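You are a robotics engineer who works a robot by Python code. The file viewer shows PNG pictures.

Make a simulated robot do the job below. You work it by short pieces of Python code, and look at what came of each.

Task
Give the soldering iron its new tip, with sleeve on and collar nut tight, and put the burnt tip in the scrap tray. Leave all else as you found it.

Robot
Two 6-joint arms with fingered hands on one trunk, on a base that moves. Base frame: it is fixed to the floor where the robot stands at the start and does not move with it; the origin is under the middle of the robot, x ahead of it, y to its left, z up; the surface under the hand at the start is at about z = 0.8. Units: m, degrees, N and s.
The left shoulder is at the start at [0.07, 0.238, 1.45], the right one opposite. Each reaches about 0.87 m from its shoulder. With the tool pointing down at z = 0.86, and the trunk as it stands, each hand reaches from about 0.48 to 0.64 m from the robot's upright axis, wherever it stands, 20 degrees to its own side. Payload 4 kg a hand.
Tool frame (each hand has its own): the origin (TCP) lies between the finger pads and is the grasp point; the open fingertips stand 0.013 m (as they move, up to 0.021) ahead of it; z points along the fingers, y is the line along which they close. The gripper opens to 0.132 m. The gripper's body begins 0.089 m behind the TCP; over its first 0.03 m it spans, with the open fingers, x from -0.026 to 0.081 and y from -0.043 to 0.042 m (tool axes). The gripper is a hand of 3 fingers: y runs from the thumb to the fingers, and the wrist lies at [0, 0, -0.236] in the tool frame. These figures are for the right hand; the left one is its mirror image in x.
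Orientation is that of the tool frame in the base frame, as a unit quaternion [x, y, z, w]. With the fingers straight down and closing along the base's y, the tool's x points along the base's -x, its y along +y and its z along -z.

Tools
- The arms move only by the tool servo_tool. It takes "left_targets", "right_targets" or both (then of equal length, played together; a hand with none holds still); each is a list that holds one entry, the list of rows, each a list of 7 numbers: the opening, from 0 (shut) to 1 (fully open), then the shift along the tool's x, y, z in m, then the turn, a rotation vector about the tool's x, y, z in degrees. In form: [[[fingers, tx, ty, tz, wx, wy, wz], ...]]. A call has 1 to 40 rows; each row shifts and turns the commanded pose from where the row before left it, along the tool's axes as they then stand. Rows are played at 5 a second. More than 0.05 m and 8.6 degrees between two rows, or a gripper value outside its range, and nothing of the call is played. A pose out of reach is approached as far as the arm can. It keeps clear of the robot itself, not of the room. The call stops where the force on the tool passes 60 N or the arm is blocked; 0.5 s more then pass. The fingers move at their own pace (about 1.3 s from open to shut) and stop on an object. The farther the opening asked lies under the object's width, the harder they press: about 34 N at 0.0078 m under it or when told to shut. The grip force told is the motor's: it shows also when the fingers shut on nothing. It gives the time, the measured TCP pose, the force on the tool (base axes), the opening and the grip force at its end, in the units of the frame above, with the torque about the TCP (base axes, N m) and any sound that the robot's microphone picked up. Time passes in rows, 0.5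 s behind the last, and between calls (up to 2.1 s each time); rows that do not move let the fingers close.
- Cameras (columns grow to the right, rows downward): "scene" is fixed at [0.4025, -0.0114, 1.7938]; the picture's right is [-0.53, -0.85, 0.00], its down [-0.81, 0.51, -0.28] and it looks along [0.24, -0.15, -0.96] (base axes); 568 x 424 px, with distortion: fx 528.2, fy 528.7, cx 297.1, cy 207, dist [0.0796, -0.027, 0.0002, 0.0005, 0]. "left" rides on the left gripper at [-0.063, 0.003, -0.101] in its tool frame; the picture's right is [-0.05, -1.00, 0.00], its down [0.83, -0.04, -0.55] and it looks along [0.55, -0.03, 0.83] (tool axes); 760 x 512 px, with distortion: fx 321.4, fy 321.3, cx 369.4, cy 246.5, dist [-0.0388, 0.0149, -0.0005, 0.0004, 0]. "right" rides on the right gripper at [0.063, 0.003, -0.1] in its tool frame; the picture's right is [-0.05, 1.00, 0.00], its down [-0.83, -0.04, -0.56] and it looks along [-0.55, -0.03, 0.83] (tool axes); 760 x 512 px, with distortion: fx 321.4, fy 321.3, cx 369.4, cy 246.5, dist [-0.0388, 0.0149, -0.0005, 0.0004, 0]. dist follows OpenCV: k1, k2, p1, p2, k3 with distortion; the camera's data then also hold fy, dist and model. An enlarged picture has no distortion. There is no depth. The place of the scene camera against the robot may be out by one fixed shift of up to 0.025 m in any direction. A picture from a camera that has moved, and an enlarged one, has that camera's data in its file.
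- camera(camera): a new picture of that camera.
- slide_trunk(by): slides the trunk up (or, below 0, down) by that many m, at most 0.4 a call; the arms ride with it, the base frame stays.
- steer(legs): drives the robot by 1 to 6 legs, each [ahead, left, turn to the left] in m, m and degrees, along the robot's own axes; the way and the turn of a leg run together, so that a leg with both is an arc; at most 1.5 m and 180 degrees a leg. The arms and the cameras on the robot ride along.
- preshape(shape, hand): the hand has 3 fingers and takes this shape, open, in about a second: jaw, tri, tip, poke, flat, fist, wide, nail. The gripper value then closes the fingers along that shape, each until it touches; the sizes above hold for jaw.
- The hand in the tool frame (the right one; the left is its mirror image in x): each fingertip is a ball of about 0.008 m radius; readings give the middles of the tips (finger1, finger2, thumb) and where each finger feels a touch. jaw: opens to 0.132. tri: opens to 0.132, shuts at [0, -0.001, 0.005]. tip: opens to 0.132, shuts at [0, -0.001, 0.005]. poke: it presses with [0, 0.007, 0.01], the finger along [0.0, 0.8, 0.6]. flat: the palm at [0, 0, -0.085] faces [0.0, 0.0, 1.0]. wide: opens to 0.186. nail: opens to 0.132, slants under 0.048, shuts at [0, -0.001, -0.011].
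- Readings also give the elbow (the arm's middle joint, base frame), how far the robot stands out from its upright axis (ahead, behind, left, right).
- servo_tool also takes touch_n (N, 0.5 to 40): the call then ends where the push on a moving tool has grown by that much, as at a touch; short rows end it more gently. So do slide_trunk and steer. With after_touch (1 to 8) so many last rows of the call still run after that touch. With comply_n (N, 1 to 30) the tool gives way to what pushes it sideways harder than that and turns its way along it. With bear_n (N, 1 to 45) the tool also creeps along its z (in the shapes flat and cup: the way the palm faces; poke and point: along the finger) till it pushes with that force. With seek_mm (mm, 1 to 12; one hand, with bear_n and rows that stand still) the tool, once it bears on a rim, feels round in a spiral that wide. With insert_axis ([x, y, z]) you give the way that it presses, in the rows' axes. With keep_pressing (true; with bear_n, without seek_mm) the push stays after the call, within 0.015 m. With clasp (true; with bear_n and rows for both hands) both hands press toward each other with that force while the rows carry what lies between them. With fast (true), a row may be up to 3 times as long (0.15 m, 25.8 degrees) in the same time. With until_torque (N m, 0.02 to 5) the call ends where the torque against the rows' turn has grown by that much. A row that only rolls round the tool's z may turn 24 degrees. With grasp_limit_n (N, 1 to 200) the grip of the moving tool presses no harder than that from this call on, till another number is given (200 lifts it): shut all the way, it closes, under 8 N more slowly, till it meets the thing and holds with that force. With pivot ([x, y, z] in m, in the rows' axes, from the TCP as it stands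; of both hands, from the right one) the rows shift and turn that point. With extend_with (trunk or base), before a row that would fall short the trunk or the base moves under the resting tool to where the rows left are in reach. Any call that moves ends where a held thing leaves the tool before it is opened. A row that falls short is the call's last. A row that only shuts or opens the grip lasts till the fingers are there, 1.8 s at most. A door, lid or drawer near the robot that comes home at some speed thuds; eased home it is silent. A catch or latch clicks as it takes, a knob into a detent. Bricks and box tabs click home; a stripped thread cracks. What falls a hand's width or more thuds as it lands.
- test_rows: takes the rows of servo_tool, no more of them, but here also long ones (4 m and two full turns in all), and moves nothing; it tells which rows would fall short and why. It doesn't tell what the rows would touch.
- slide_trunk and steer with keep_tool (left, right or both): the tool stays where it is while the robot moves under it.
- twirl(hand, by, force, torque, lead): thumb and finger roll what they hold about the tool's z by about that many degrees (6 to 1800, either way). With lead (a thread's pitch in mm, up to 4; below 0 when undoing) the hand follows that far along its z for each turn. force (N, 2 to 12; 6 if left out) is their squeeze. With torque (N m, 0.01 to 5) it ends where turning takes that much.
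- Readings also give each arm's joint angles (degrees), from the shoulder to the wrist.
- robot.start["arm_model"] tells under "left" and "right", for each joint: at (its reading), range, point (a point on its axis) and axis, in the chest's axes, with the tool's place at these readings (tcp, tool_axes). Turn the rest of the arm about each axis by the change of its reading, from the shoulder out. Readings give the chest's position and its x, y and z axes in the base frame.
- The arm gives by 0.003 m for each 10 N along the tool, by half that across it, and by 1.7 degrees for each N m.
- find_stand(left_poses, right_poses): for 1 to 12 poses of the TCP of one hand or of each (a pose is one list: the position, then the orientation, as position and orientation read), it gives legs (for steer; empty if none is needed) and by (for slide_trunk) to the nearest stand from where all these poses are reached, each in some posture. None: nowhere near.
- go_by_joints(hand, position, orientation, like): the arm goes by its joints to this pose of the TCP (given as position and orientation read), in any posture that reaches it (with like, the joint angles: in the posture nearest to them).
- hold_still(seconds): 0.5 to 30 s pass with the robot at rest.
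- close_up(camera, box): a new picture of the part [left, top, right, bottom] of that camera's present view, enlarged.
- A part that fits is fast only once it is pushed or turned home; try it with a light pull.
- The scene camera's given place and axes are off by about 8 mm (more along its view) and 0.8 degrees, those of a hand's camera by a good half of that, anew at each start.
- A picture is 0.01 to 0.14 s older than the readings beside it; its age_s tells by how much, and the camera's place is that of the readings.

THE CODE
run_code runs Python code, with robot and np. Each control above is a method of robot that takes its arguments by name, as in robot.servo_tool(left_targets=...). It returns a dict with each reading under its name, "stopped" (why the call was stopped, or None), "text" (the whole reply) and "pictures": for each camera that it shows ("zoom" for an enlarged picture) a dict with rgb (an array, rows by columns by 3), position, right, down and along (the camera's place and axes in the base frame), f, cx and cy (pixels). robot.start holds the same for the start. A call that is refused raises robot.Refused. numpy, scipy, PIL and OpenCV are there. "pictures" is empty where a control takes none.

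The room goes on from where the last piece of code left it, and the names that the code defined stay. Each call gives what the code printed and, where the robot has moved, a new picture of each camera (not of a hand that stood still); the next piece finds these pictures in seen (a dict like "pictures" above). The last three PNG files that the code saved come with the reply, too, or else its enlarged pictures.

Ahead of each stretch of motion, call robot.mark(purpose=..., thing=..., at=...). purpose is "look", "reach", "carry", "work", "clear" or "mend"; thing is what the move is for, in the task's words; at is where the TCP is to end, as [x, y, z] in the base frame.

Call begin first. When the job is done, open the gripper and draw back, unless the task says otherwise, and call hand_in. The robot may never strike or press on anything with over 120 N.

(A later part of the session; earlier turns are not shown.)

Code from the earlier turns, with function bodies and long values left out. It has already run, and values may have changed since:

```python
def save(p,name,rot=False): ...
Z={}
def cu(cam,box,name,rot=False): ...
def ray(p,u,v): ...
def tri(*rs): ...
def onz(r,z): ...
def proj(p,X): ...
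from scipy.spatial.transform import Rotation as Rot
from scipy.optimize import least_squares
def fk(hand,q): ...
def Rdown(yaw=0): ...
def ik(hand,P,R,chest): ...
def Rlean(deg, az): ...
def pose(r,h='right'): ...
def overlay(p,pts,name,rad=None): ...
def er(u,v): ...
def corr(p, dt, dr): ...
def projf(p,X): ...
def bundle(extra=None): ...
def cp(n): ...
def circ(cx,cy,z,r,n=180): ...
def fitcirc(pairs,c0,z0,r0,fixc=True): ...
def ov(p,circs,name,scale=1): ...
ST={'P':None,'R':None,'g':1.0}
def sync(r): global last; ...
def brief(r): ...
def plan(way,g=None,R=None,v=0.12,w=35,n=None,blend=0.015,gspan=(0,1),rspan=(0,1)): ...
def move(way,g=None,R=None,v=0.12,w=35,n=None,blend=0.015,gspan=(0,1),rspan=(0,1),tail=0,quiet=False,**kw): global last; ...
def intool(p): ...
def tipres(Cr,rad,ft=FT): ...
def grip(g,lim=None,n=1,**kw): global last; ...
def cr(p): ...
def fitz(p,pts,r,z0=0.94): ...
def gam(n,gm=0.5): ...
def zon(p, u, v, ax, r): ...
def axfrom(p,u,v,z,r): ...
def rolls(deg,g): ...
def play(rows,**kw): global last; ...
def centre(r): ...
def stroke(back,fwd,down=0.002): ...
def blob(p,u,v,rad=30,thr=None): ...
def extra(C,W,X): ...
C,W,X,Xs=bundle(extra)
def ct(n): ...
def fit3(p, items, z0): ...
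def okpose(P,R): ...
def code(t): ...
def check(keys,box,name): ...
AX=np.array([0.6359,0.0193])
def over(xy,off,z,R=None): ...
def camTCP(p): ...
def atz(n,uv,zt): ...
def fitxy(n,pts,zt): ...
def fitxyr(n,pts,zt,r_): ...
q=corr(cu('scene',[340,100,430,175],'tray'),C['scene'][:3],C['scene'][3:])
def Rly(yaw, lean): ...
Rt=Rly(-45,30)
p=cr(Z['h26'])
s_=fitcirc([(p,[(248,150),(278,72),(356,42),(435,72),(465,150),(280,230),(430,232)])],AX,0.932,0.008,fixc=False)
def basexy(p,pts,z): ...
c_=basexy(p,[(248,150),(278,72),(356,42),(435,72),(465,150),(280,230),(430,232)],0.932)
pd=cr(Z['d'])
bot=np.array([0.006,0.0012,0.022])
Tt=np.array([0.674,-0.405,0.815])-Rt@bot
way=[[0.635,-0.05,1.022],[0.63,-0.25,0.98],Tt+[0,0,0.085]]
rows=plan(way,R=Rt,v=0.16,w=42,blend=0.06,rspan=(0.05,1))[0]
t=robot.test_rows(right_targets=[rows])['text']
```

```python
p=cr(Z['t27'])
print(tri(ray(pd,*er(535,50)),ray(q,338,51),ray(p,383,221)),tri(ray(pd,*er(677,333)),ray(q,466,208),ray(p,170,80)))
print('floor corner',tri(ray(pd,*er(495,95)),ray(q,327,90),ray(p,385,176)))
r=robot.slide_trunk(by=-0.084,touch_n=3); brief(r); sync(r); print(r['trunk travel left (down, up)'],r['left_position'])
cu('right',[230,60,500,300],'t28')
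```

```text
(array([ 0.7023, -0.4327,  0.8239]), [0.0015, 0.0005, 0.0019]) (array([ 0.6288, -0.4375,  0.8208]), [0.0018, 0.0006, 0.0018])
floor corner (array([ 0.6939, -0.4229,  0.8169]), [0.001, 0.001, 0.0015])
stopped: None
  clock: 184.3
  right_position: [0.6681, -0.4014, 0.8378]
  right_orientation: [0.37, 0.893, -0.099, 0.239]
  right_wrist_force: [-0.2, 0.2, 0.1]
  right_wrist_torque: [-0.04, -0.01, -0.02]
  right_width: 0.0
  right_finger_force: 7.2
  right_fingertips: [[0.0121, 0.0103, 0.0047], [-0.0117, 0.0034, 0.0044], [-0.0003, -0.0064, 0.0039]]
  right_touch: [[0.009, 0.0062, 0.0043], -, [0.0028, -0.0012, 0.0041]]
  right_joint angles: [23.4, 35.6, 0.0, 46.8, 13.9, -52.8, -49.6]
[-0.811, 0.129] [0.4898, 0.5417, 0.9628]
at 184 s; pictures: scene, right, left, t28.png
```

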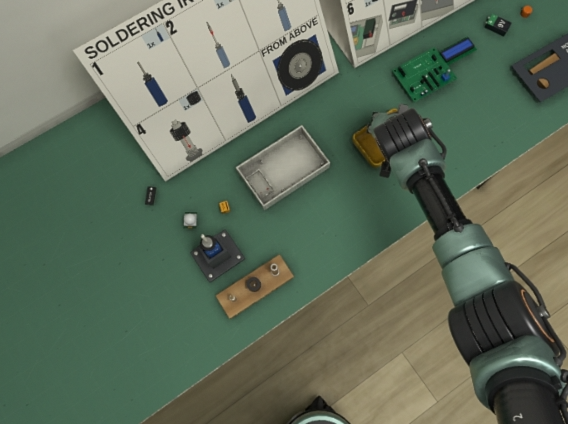

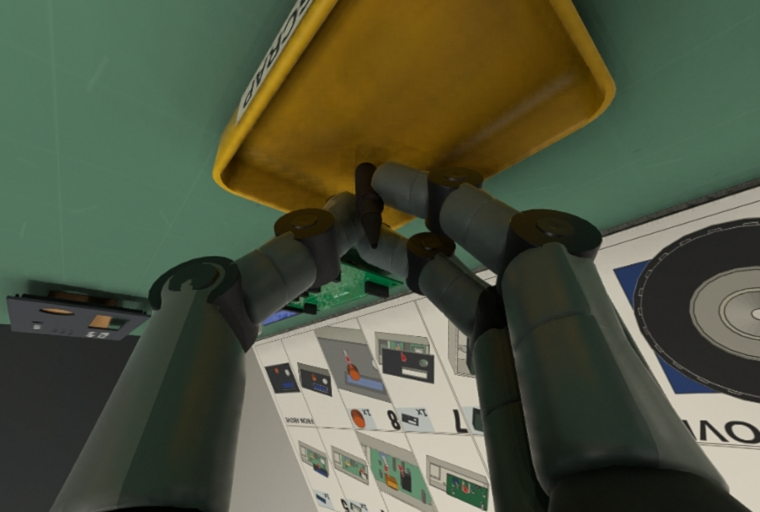

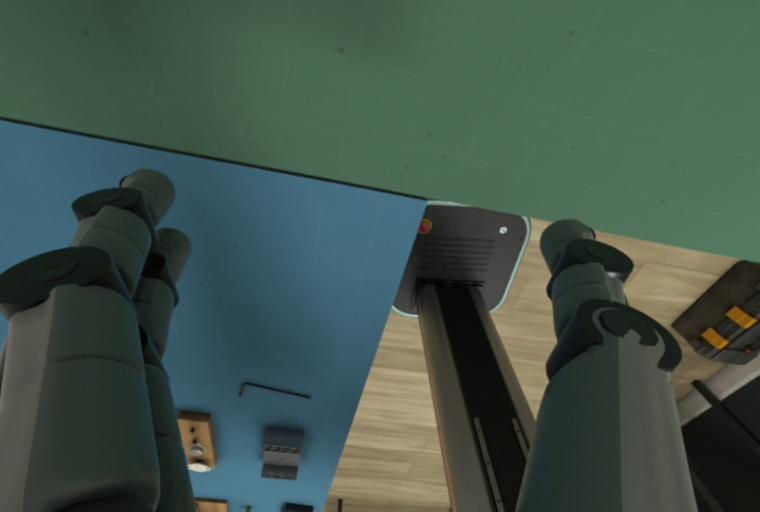

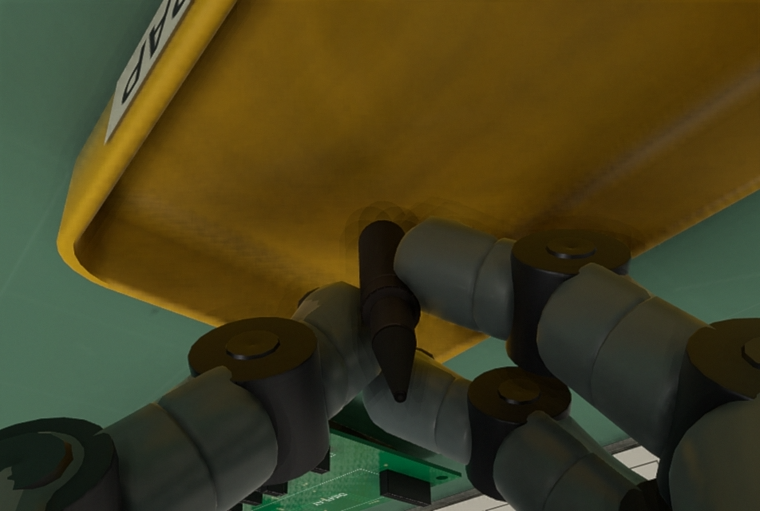

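```python
robot.mark(purpose='clear',thing='burnt tip',at=[0.669,-0.401,0.922])
r=grip(0.16,n=2)
cu('right',[230,0,500,270],'t29')
r=robot.slide_trunk(by=0.084); brief(r); sync(r); print(r['trunk travel left (down, up)'])
```

```text
stopped: None
  clock: 185.7
  right_position: [0.6681, -0.4014, 0.8376]
  right_orientation: [0.37, 0.893, -0.099, 0.239]
  right_wrist_force: [1.0, -0.8, -0.2]
  right_mean force: [-0.02, -0.12, 0.02]
  right_wrist_torque: [-0.04, 0.01, -0.02]
  right_width: 0.0199
  right_finger_force: 0.0
  right_fingertips: [[0.0125, 0.0195, 0.0067], [-0.0126, 0.0182, 0.0047], [-0.0001, -0.0201, 0.0051]]
  right_joint angles: [23.4, 35.6, 0.0, 46.8, 13.9, -52.8, -49.6]
  right joints allow a turn about the tool's z of: [220.0, -120.0]
stopped: None
  clock: 187.3
  right_position: [0.6689, -0.4008, 0.9216]
  right_orientation: [0.37, 0.893, -0.099, 0.239]
  right_wrist_force: [-0.7, 0.2, 0.1]
  right_wrist_torque: [0.01, -0.03, 0.01]
  right_width: 0.0201
  right_finger_force: 0.1
  right_fingertips: [[0.0125, 0.0195, 0.0067], [-0.0126, 0.0182, 0.0047], [-0.0001, -0.0201, 0.0051]]
  right_joint angles: [23.0, 35.8, 0.0, 47.9, 14.1, -53.6, -49.4]
[-0.895, 0.045]
at 187 s; pictures: scene, right, left, t29.png
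```

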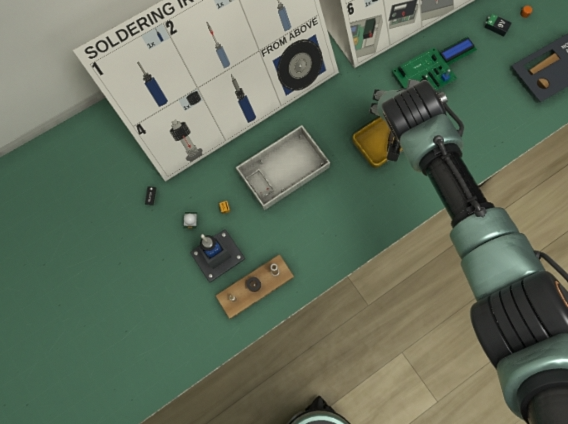

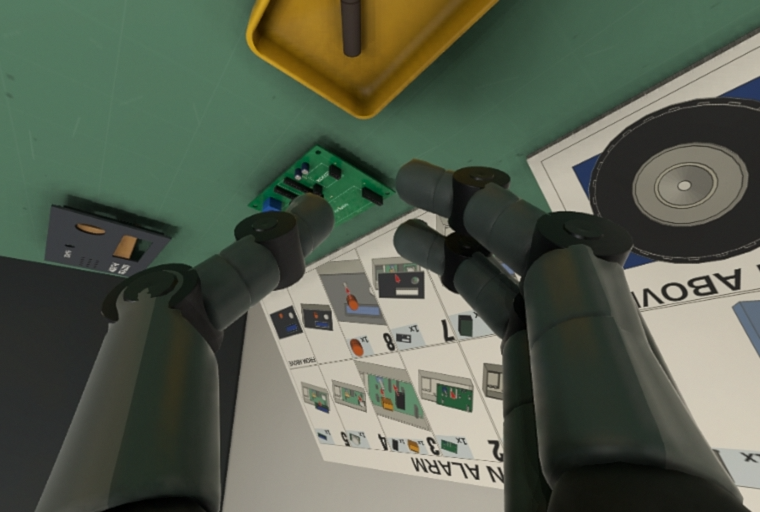

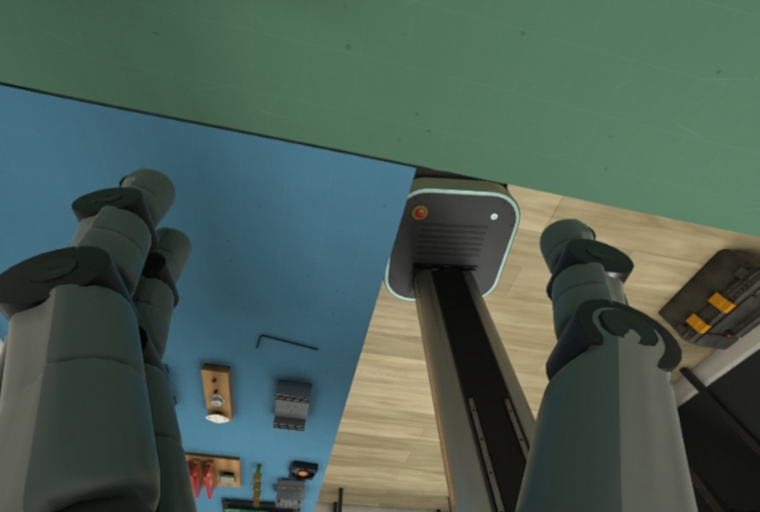

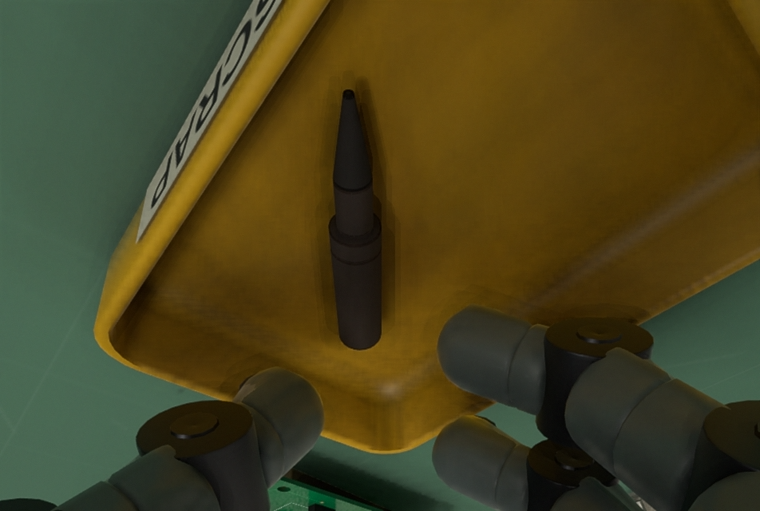

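```python
def atx(n,uv,x):
    p=n if isinstance(n,dict) else ct(n); o,d=ray(p,*uv); return (o+d*(x-o[0])/d[0])
pn=ct(seen['right'])
print('thumb PIP cap',atx(pn,(150,283),0.012)*1e3,'outer',atx(pn,(102,312),0.012)*1e3,'DIP',atx(pn,(262,228),0.010)*1e3)
R40=Rdown(40)
NT=X['ntip'][:2]
T=over(NT,[0.0063,0.0022],0.8405,R40); print(T)
robot.mark(purpose='reach',thing='new tip',at=[float(t) for t in T])
way=[[0.60,-0.24,0.97],[T[0],T[1]-0.005,0.96],[T[0],T[1],0.872]]
rows=plan(way,R=R40,v=0.16,w=42,blend=[0.08,0.05],rspan=(0,0.7))[0]; t=robot.test_rows(right_targets=[rows])['text']; print(len(rows),t)
if 'every row' in t:
    r=move(way,R=R40,v=0.16,w=42,blend=[0.08,0.05],rspan=(0,0.7),tail=1)
    cu('right',[325,110,405,260],'n30')
```

```text
thumb PIP cap [ 12.         -46.39045739 -50.10554034] outer [ 12.         -51.51027184 -58.68017207] DIP [ 10.         -28.42837192 -24.82608948]
[0.55336702 0.03620585 0.8405    ]
22 every row is in reach
right fingertips at the last pose, as now bent (base frame): [[0.531, 0.042, 0.867], [0.55, 0.057, 0.868], [0.565, 0.02, 0.868]]
stopped: None
  clock: 192.9
  right_position: [0.5526, 0.0374, 0.873]
  right_orientation: [-0.342, 0.94, 0.001, -0.001]
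  right_wrist_force: [-0.9, -0.2, -0.3]
  right_wrist_torque: [-0.02, 0.01, 0.02]
  right_width: 0.0201
  right_finger_force: 0.1
  right_fingertips: [[0.0125, 0.0195, 0.0067], [-0.0126, 0.0182, 0.0047], [-0.0001, -0.0201, 0.0051]]
  right_joint angles: [16.8, -3.6, 0.0, 71.8, -3.3, -88.6, -117.8]
  right joints allow a turn about the tool's z of: [290.0, -50.0]
  err mm [-0.8  1.2  1. ] deg [ 0.07  0.15 -0.01]
at 193 s; pictures: scene, right, n30.png
```

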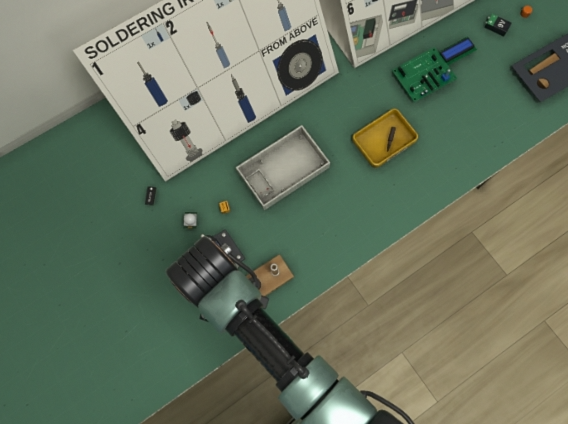

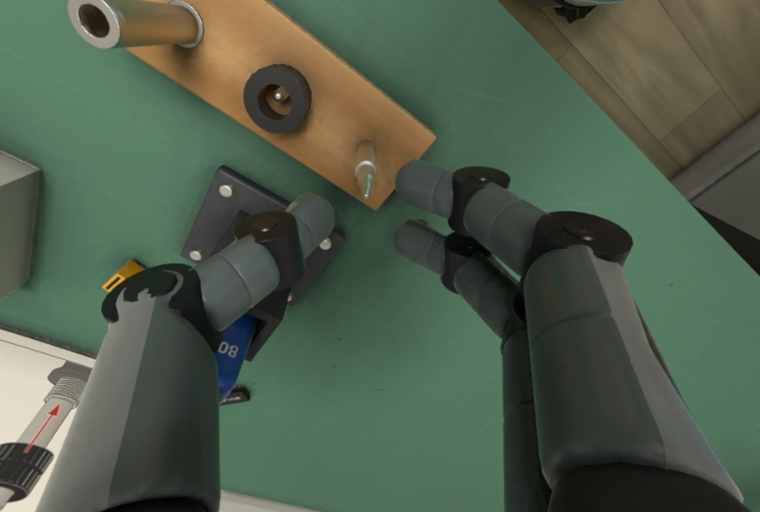

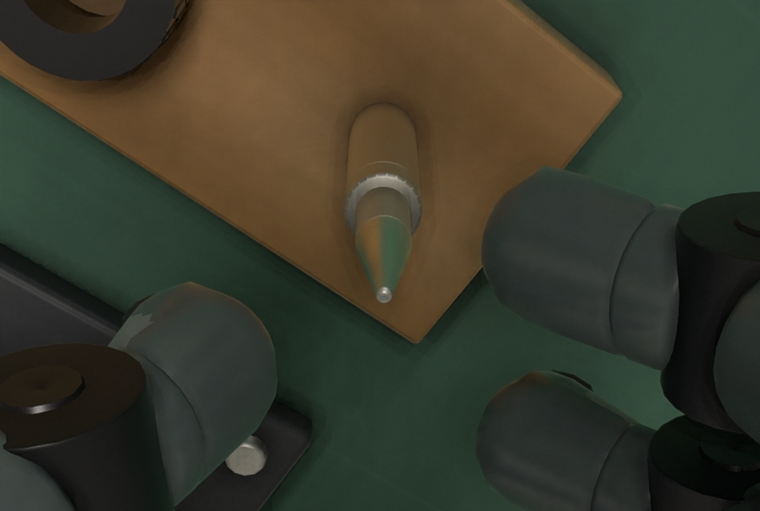

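```python
Pc,Rc=camTCP(Z['n30']); print(Pc)
t_=atz('n30',(384,295),Pc[2]-0.8712)*1e3; print('tip',t_)
b_=fitxyr('n30',[(348,137),(358,111),(382,102),(406,111),(417,137)],Pc[2]-0.817,0.0046); print('bottom',b_)
s_=fitxyr('n30',[(345,210),(356,185),(384,174),(412,185),(423,210)],Pc[2]-0.8465,0.0046); print('shoulder',s_)
m=(t_[:2]+b_[0]+s_[0])/3e3
d=R40@np.r_[m-[0.0063,0.0023],0]; print(m,d)
P=ST['P'].copy()
r=move([P+d+[0,0,-0.006],np.r_[(P+d)[:2],0.8398]],v=0.05,blend=0.003,tail=2)
cu('right',[325,125,405,275],'n31')
```

```text
[0.55243677 0.03682571 0.87191493]
tip [6.17233313 1.24902868 0.71492968]
bottom (array([6.3 , 1.01]), np.float64(0.5))
shoulder (array([6.  , 1.24]), np.float64(0.24))
[0.00615744 0.00116634] [ 0.0008379 -0.0007768  0.       ]
stopped: None
  clock: 194.4
  right_position: [0.5544, 0.035, 0.8398]
  right_orientation: [-0.34, 0.94, 0.002, -0.002]
  right_wrist_force: [0.7, 0.0, -0.6]
  right_mean force: [0.13, 0.25, -0.24]
  right_wrist_torque: [0.01, -0.01, 0.0]
  right_width: 0.0201
  right_finger_force: 0.1
  right_fingertips: [[0.0125, 0.0195, 0.0067], [-0.0126, 0.0182, 0.0047], [-0.0001, -0.0201, 0.0051]]
  right_joint angles: [18.1, -3.1, 0.0, 64.1, -2.8, -82.2, -117.6]
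  right joints allow a turn about the tool's z of: [290.0, -50.0]
  err mm [ 0.2 -0.4  0. ] deg [ 0.14  0.29 -0.23]
at 194 s; pictures: scene, right, n31.png
```

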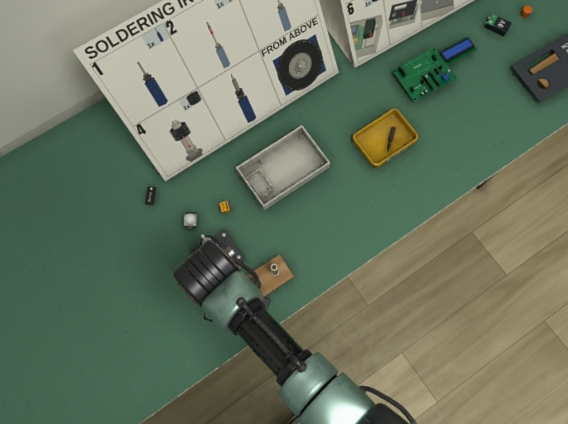

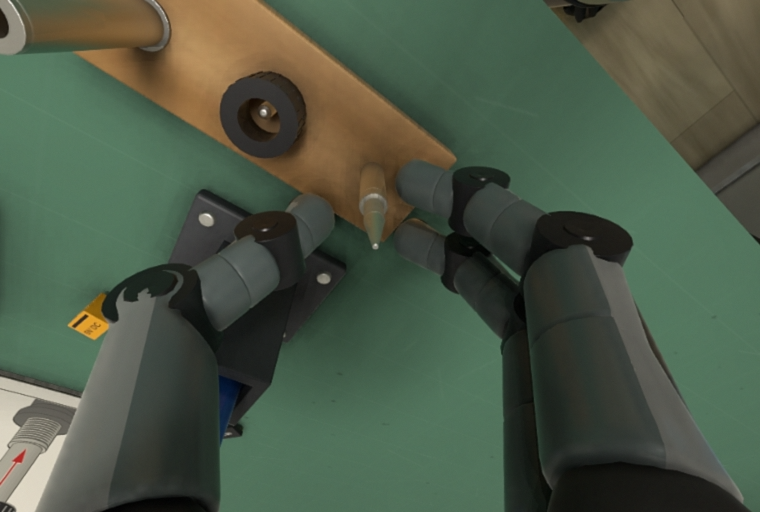

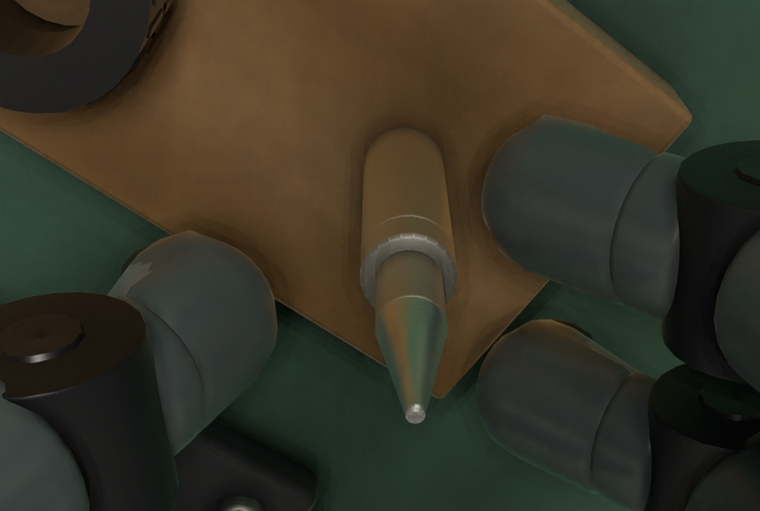

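```python
Pc,Rc=camTCP(Z['n31']); print(Pc)
print('tip',atz('n31',(415,414),Pc[2]-0.8712)*1e3)
print('bottom',fitxyr('n31',[(364,163),(376,137),(404,127),(432,137),(444,163)],Pc[2]-0.817,0.0046))
print('shoulder',fitxyr('n31',[(360,277),(374,246),(408,234),(443,246),(457,277)],Pc[2]-0.8465,0.0046))
r=play([[0.16,0,0.0009,0,0,0,0],[0,0,0,0,0,0,0],[0,0,0,0,0,0,0],[0,0,0,0,0,0,0]],grasp_limit_n=7)
cu('right',[325,125,405,275],'n32')
```

```text
[0.55333352 0.0350054  0.84101745]
tip [  5.49005473   3.75444472 -30.1825485 ]
bottom (array([5.87, 3.68]), np.float64(0.32))
shoulder (array([5.54, 3.67]), np.float64(0.3))
stopped: None
  clock: 196.1
  right_position: [0.554, 0.0356, 0.8414]
  right_orientation: [-0.343, 0.939, 0.001, -0.001]
  right_wrist_force: [0.3, 0.0, -0.2]
  right_mean force: [-0.24, -0.03, 0.17]
  right_wrist_torque: [0.02, 0.0, -0.05]
  right_width: 0.0002
  right_finger_force: 6.7
  right_fingertips: [[0.012, 0.0101, 0.0062], [-0.0115, 0.0045, 0.0028], [0.0003, -0.0068, 0.004]]
  right_touch: [[0.0084, 0.0059, 0.0048], -, [0.0033, -0.002, 0.0034]]
  right_joint angles: [18.0, -3.2, 0.0, 64.2, -2.8, -82.3, -117.6]
  right joints allow a turn about the tool's z of: [290.0, -50.0]
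  err mm [ 0.4 -0.5  1.6] deg [0.07 0.15 0.13]
at 196 s; pictures: scene, right, n32.png
```

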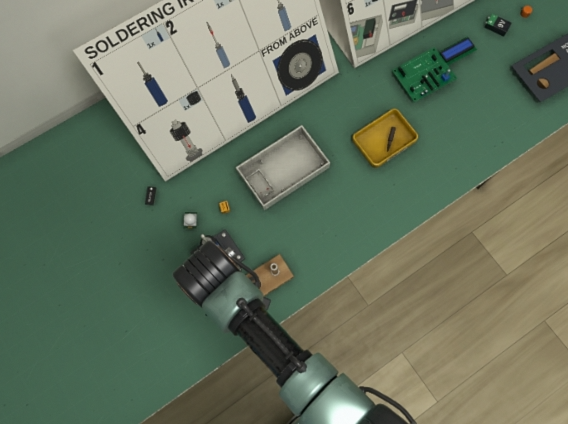

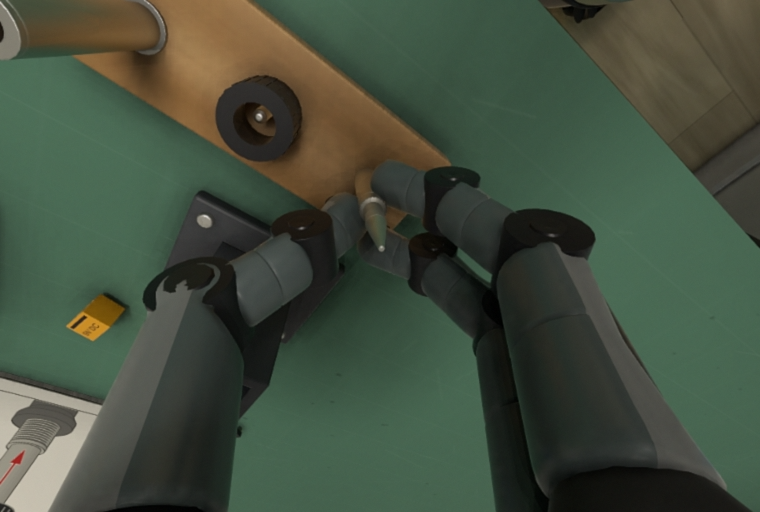

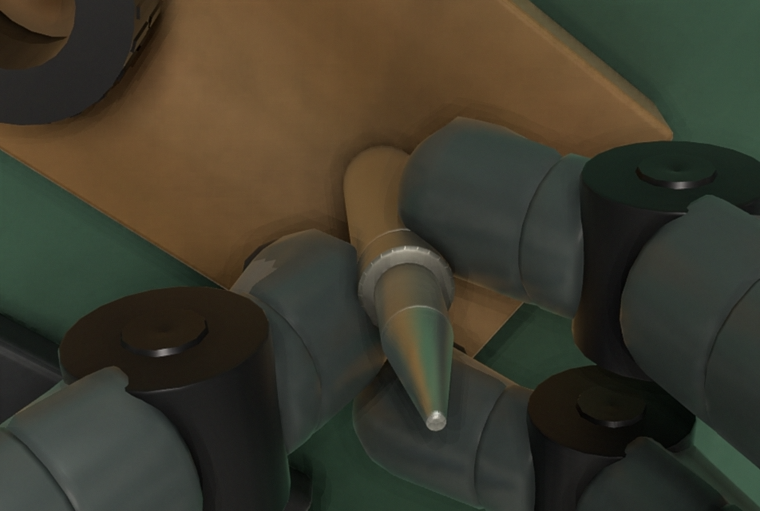

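```python
robot.mark(purpose='carry',thing='new tip',at=[0.642,0.022,0.975])
P=ST['P'].copy(); R2=R40@Rot.from_euler('x',-3.5,degrees=True).as_matrix()
r=move([P+[0,0,0.035]],R=R2,v=0.035,rspan=(0,0.3),tail=1)
cu('right',[340,150,400,260],'n33')
```

```text
stopped: None
  clock: 197.8
  right_position: [0.5521, 0.035, 0.8756]
  right_orientation: [-0.34, 0.94, 0.03, -0.013]
  right_wrist_force: [-0.6, -0.3, -0.9]
  right_wrist_torque: [0.0, 0.0, -0.01]
  right_width: 0.0001
  right_finger_force: 6.9
  right_fingertips: [[0.012, 0.0101, 0.0062], [-0.0115, 0.0045, 0.0028], [0.0003, -0.0068, 0.004]]
  right_touch: [[0.0077, 0.0058, 0.005], -, [0.0032, -0.0023, 0.0045]]
  right_joint angles: [18.1, -1.7, 0.0, 70.3, 1.5, -90.2, -118.4]
  right joints allow a turn about the tool's z of: [290.0, -50.0]
  err mm [-1.5 -1.1  0.8] deg [ 0.04  0.33 -0.22]
at 198 s; pictures: scene, right, n33.png
```

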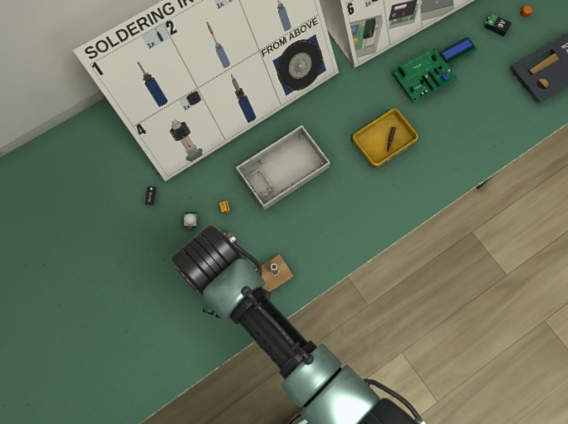

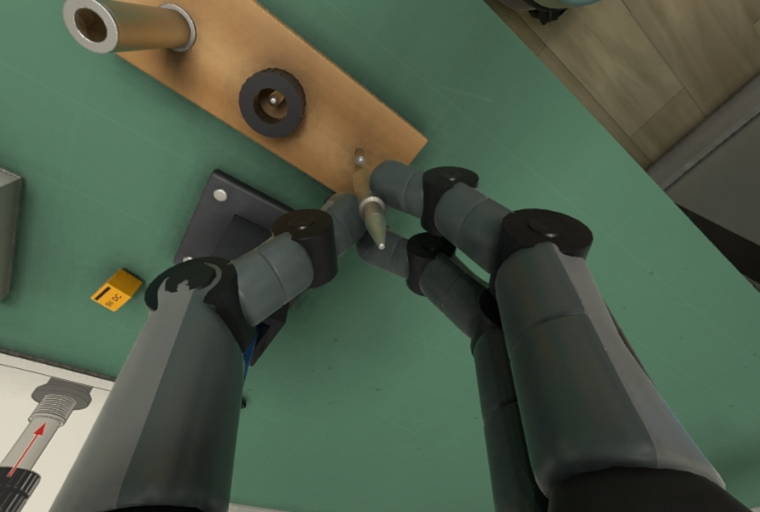

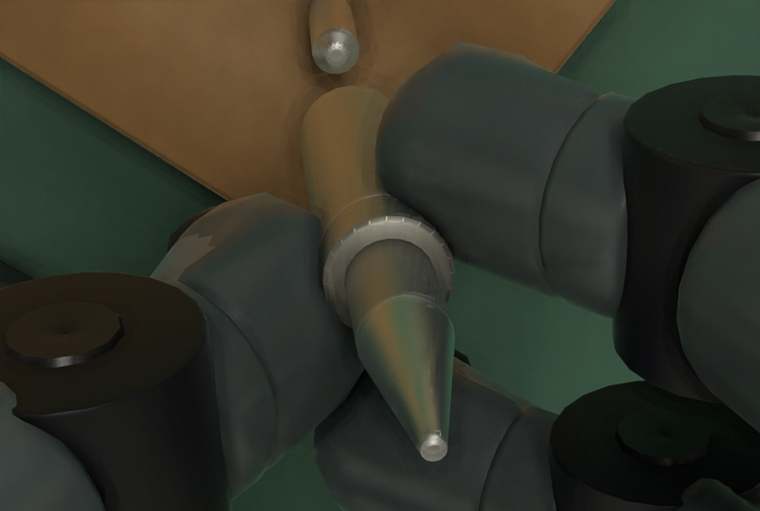

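```python
def fitpart(n,items,z0,sz=0.0007,x0=(0.006,0.002)):
    """items: (s along axis from the foot, radius (0 = point), pixels); returns foot and unit axis (foot->top), tool frame"""
    p=ct(n)
    def axis(x):
        a=np.array([x[3],x[4],-1.0]); return a/np.linalg.norm(a)
    def res(x):
        a=axis(x); out=[]
        for s_,r_,pts in items:
            c=x[:3]+a*s_
            for uv in pts:
                o,d=ray(p,*uv); Q=o+d*((c-o)@a)/(d@a)
                if r_==0: out+=list((Q-c)[:2]/0.00012)
                else: out.append((np.linalg.norm(Q-c)-r_)/0.00015)
        out.append((x[2]-z0)/sz); return np.array(out)
    s=least_squares(res,[*x0,z0,0,0],x_scale=[1e-3]*3+[.02]*2)
    a=axis(s.x); print('foot',(s.x[:3]*1e3).round(2),'tilt deg x,y',np.degrees(s.x[3:]).round(1),'rms',np.sqrt((s.fun**2).mean()).round(2))
    return s.x[:3],a
ref=fitpart('n31',[(0,0.0044,[(364,163),(376,137),(404,127),(432,137),(444,163)]),(0.0295,0.0046,[(360,277),(374,246),(408,234),(443,246),(457,277)]),(0.040,0.0033,[(375,325),(386,303),(411,295),(436,303),(447,325)]),(0.0542,0,[(415,414)])],0.0235)
foot,axs=fitpart('n33',[(0,0.0044,[(301,135),(316,101),(354,86),(380,92)]),(0.0295,0.0046,[(323,273),(342,232),(388,216),(435,232),(454,273)]),(0.040,0.0033,[(356,336),(371,305),(405,294),(439,305),(454,336)]),(0.0542,0,[(433,448)])],0.0232)
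Pc,Rc=camTCP(Z['n33']); print('axis in base',Rc@axs,'peg1',onz(ray(cr(Z['n33']),338,50),0.8305))
```

```text
foot [ 6.46  3.68 22.75] tilt deg x,y [-0.3  0. ] rms 1.37
foot [ 3.89  0.16 22.7 ] tilt deg x,y [2.3 5.6] rms 0.81
axis in base [-0.04885405  0.00256791  0.99880263] peg1 [0.5494 0.0333 0.8305]
at 198 s; pictures: none, as the robot has not moved
```

```python
def upright(a,Rb):
    v=Rb@a; ax_=np.cross(v,[0,0,1.0]); ang=np.arcsin(np.linalg.norm(ax_))
    return Rot.from_rotvec(ax_/np.linalg.norm(ax_)*ang).as_matrix()@Rb
a_=axs+[0.004,0,0]; a_/=np.linalg.norm(a_)
Ru=upright(a_,R40)
HT=np.array([0.6355,0.0190,0.9793])
T=HT+[0,0,0.017]-Ru@foot; print(T)
P=ST['P'].copy()
way=[[P[0]+0.005,P[1],0.97],[0.59,0.028,1.028],[T[0]-0.008,T[1],1.028],list(T)]
bl=[0.04,0.03,0.008]
rows=plan(way,R=Ru,v=0.10,blend=bl)[0]; t=robot.test_rows(right_targets=[rows])['text']; print(len(rows),t)
if 'every row' in t:
    r=move(way,R=Ru,v=0.10,blend=bl,tail=2)
    cu('right',[340,150,400,260],'n34'); cu('right',[320,100,400,190],'h34')
```

```text
[0.64076531 0.02031977 1.01867994]
14 every row is in reach
right fingertips at the last pose, as now bent (base frame): [[0.625, 0.019, 1.015], [0.647, 0.03, 1.016], [0.645, 0.014, 1.014]]
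stopped: None
  clock: 201.1
  right_position: [0.6419, 0.0189, 1.019]
  right_orientation: [-0.34, 0.939, 0.039, -0.04]
  right_wrist_force: [0.2, -0.9, -0.3]
  right_mean force: [0.17, -0.1, -0.6]
  right_wrist_torque: [-0.01, 0.03, -0.04]
  right_width: 0.0001
  right_finger_force: 7.0
  right_fingertips: [[0.0124, 0.0097, 0.0057], [-0.0115, 0.0045, 0.0028], [-0.0006, -0.0084, 0.0036]]
  right_touch: [[0.008, 0.005, 0.005], -, [0.0023, -0.0028, 0.0042]]
  right_joint angles: [38.9, 2.3, 0.0, 63.8, 5.6, -107.9, -118.9]
  right joints allow a turn about the tool's z of: [290.0, -50.0]
  err mm [ 1.1 -1.4  0.3] deg [-0.06  0.3  -0.18]
at 201 s; pictures: scene, right, n34.png, h34.png
```

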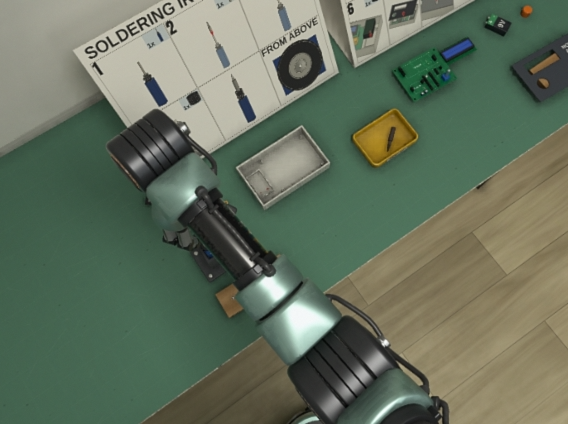

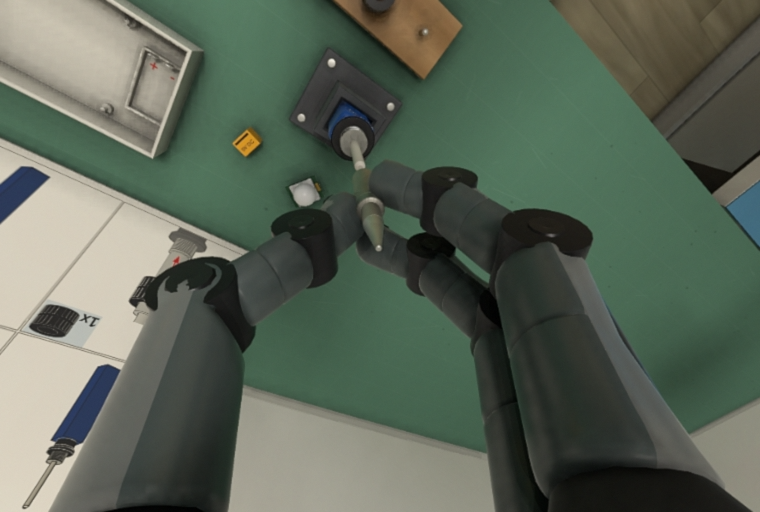

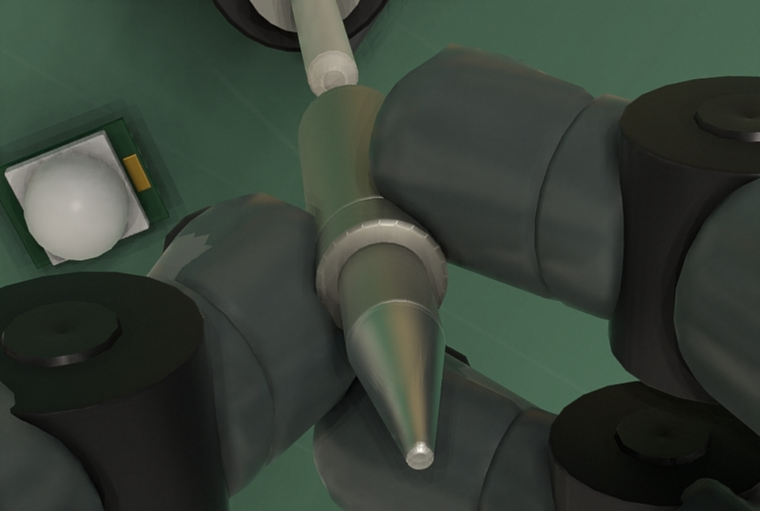

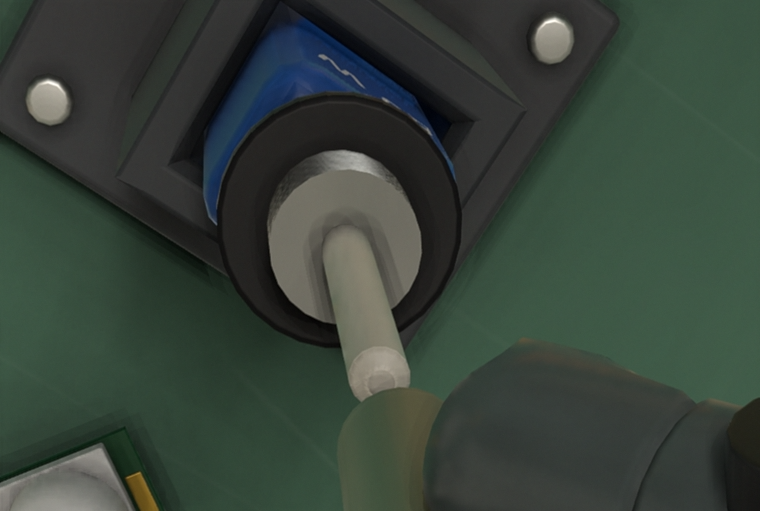

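```python
foot,axs=fitpart('n34',[(0,0.0044,[(298,135),(313,100),(351,85),(378,91)]),(0.0295,0.0046,[(316,277),(335,235),(381,219),(428,235),(447,277)]),(0.040,0.0033,[(346,342),(361,310),(395,299),(430,310),(445,342)]),(0.0542,0,[(420,458)])],0.0232)
Pc,Rc=camTCP(Z['n34']); print(Pc,'axis in base',Rc@axs)
F=Pc+Rc@foot; print('foot base',F.round(4))
p=cr(Z['h34'])
print('heater top',onz(ray(p,382,382),0.9793),onz(ray(cr(Z['n34']),335,77),0.9793))
print('stub',basexy(p,[(268,245),(290,190),(345,169),(400,192),(422,248),(295,303),(400,300)],0.932))
for k,uv in (('sFR',(48,102)),('sNL',(551,41))): print(k,onz(ray(p,*uv),X[k][2]),X[k].round(4))
```

```text
foot [ 4.16 -0.05 22.39] tilt deg x,y [1.7 5. ] rms 0.85
[0.64112186 0.01913619 1.0194059 ] axis in base [0.02526512 0.00318253 0.99967572]
foot base [0.6357 0.0174 0.9974]
heater top [0.6362 0.0181 0.9793] [0.6359 0.0179 0.9793]
stub [0.6363 0.0182 0.008 ]
sFR [ 0.6634 -0.0114  0.8143] [ 0.6634 -0.0107  0.8143]
sNL [0.6084 0.0487 0.8143] [0.6084 0.0493 0.8143]
at 201 s; pictures: none, as the robot has not moved
```

```python
def correct(dbase,vaxis,foot,gain=1.0):
    """target pose that shifts the foot by dbase and stands the part's axis (base) upright"""
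    ax_=np.cross(vaxis,[0,0,1.0])*gain; Q=Rot.from_rotvec(ax_).as_matrix(); R1=Q@ST['R']
    return ST['P']+ST['R']@foot+np.array(dbase)-R1@foot,R1
T,R1=correct([0.0004,0.0006,-0.0148],Rc@axs,foot,0.8)
r=move([T],R=R1,n=4,tail=2)
cu('right',[340,150,400,260],'n35'); cu('right',[320,100,400,190],'h35')
```

```text
stopped: None
  clock: 202.4
  right_position: [0.6413, 0.0195, 1.0054]
  right_orientation: [-0.341, 0.939, 0.038, -0.028]
  right_wrist_force: [-0.3, 0.3, -1.1]
  right_mean force: [-0.34, 0.44, -0.27]
  right_wrist_torque: [0.0, 0.0, 0.02]
  right_width: 0.0001
  right_finger_force: 6.7
  right_fingertips: [[0.0124, 0.0097, 0.0057], [-0.0115, 0.0045, 0.0028], [-0.0006, -0.0084, 0.0036]]
  right_touch: [[0.0079, 0.0049, 0.0054], -, [0.003, -0.0031, 0.0041]]
  right_joint angles: [37.4, 2.3, 0.0, 63.8, 5.6, -105.0, -119.1]
  right joints allow a turn about the tool's z of: [290.0, -50.0]
  err mm [ 0.6 -1.4  1.4] deg [ 0.16  0.13 -0.12]
at 202 s; pictures: scene, right, n35.png, h35.png
```

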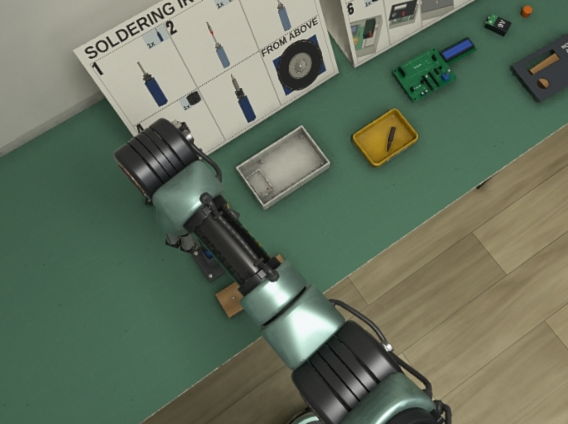

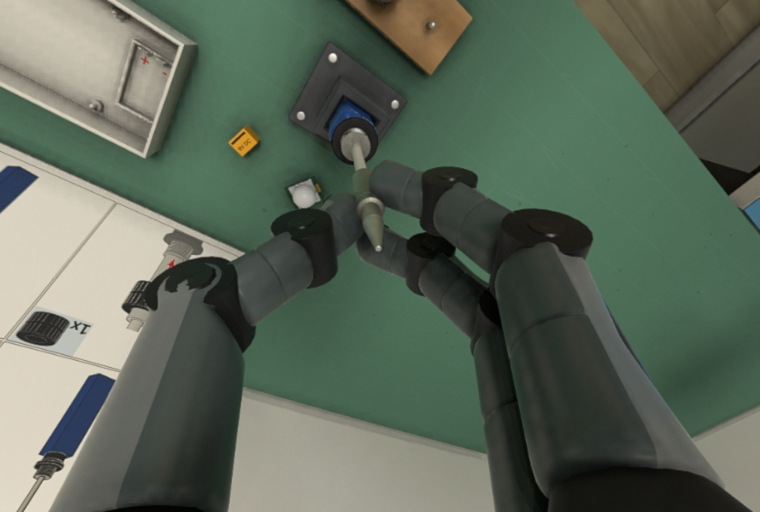

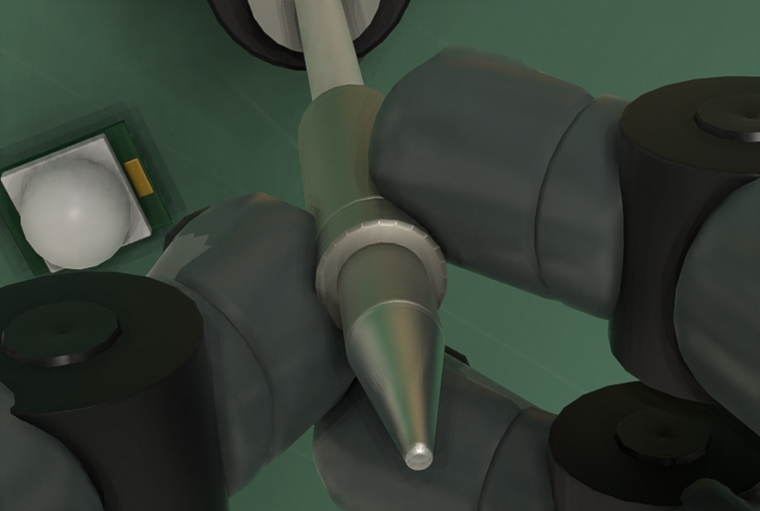

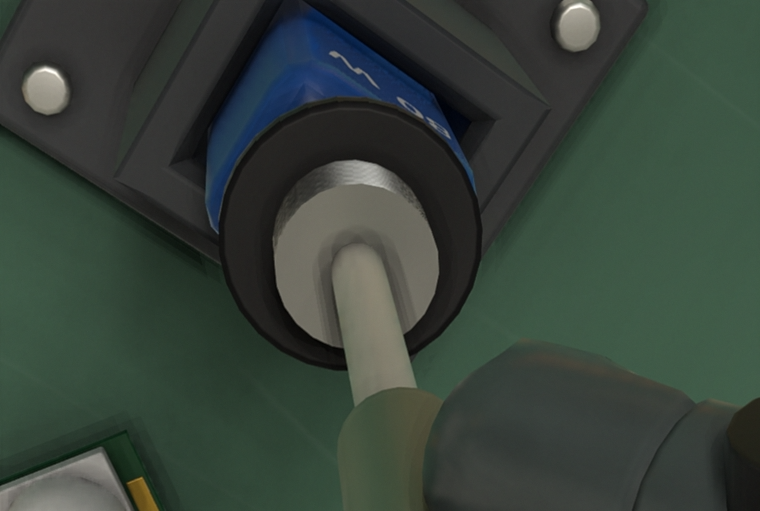

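```python
Pc,Rc=camTCP(Z['n35']); F=Pc+Rc@foot; print(Pc,'foot',F.round(4),'axis',Rc@axs)
p=cr(Z['h35']); sc=basexy(p,[(273,265),(297,206),(355,183),(415,208),(439,268),(302,327),(415,323)],0.932); print('stub',sc)
e=sc[:2]+[-0.0002,-0.0002]-F[:2]; print('offset',e*1e3)
P=ST['P'].copy(); d=np.r_[e,0]
robot.mark(purpose='work',thing='new tip',at=[float(t) for t in P+d+[0,0,-0.031]])
if np.linalg.norm(e)<0.0015:
    r=move([P+d+[0,0,-0.002],P+d+[0,0,-0.016]],v=0.015,blend=0.001,touch_n=2.0)
    cu('right',[340,150,400,260],'n36')
```

```text
[0.64094627 0.01993835 1.00459561] foot [0.636  0.0184 0.9824] axis [ 0.00282864 -0.0035344   0.99998975]
stub [0.6364 0.0187 0.0081]
offset [0.2160686  0.11576684]
stopped: None
  clock: 204.1
  right_position: [0.642, 0.0188, 0.9882]
  right_orientation: [-0.341, 0.939, 0.037, -0.029]
  right_wrist_force: [0.0, 0.0, 0.4]
  right_wrist_torque: [0.0, 0.02, -0.05]
  right_width: 0.0001
  right_finger_force: 6.6
  right_fingertips: [[0.0124, 0.0097, 0.0057], [-0.0115, 0.0045, 0.0028], [-0.0006, -0.0084, 0.0036]]
  right_touch: [[0.0078, 0.0052, 0.0058], -, [0.0041, -0.0036, 0.0039]]
  right_joint angles: [37.2, 2.2, 0.0, 61.2, 5.5, -102.2, -119.3]
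  right joints allow a turn about the tool's z of: [290.0, -50.0]
  err mm [ 1.1 -2.2  0.2] deg [ 0.02  0.2  -0.11]
at 204 s; pictures: scene, right, n36.png
```

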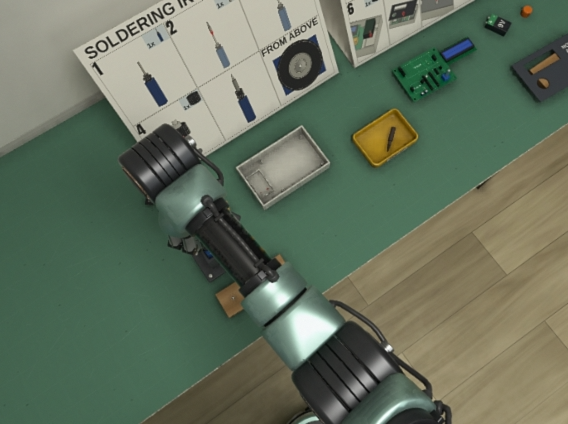

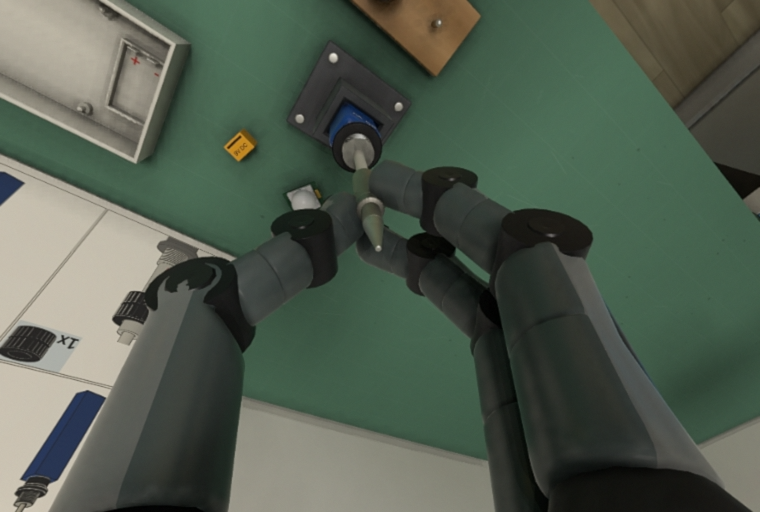

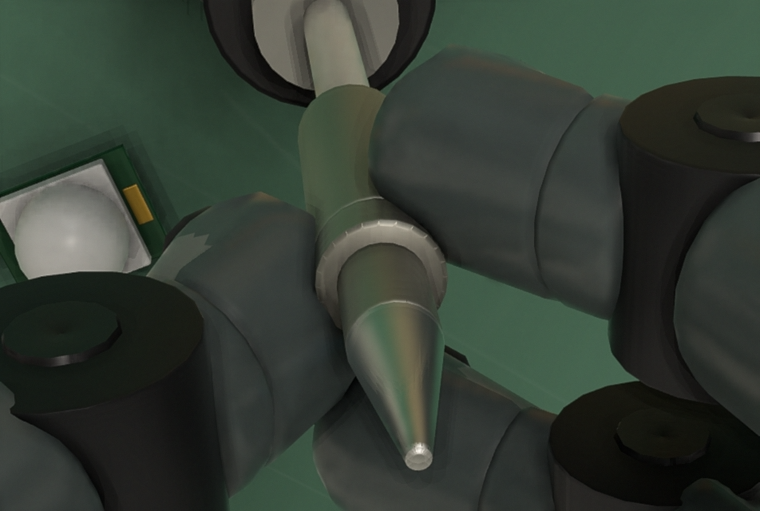

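```python
P=ST['P'].copy()
r=move([P+[0,0.0003,-0.019]],v=0.018,touch_n=3.0)
cu('right',[340,150,400,260],'n37')
Pc,Rc=camTCP(Z['n37']); print(Pc,'foot',(Pc+Rc@foot).round(4))
```

```text
stopped: stopped in row 7 (right hand): the force on the tool changed by as much as was asked; the commanded pose now lies on the row's line, as far along as the tool got
  clock: 206.1
  right_position: [0.6412, 0.0201, 0.9731]
  right_orientation: [-0.341, 0.939, 0.037, -0.029]
  right_wrist_force: [0.0, 0.4, 0.7]
  right_wrist_torque: [0.0, -0.02, -0.02]
  right_width: 0.0001
  right_finger_force: 7.5
  right_fingertips: [[0.0124, 0.0097, 0.0057], [-0.0115, 0.0045, 0.0028], [-0.0006, -0.0084, 0.0036]]
  right_touch: [[0.0079, 0.005, 0.0046], -, [0.0033, -0.0027, 0.0039]]
  right_joint angles: [37.1, 2.1, 0.0, 58.6, 5.4, -99.5, -119.5]
  right joints allow a turn about the tool's z of: [290.0, -50.0]
  stopped in row 7 (right hand): the force on the tool changed by as much as was asked; the commanded pose now lies on the row's line, as far along as the tool got
  err mm [ 0.3 -1.2  4.1] deg [ 0.02  0.2  -0.11]
[0.64129897 0.02058085 0.97237343] foot [0.6364 0.019  0.9502]
at 206 s; pictures: scene, right, n37.png
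```

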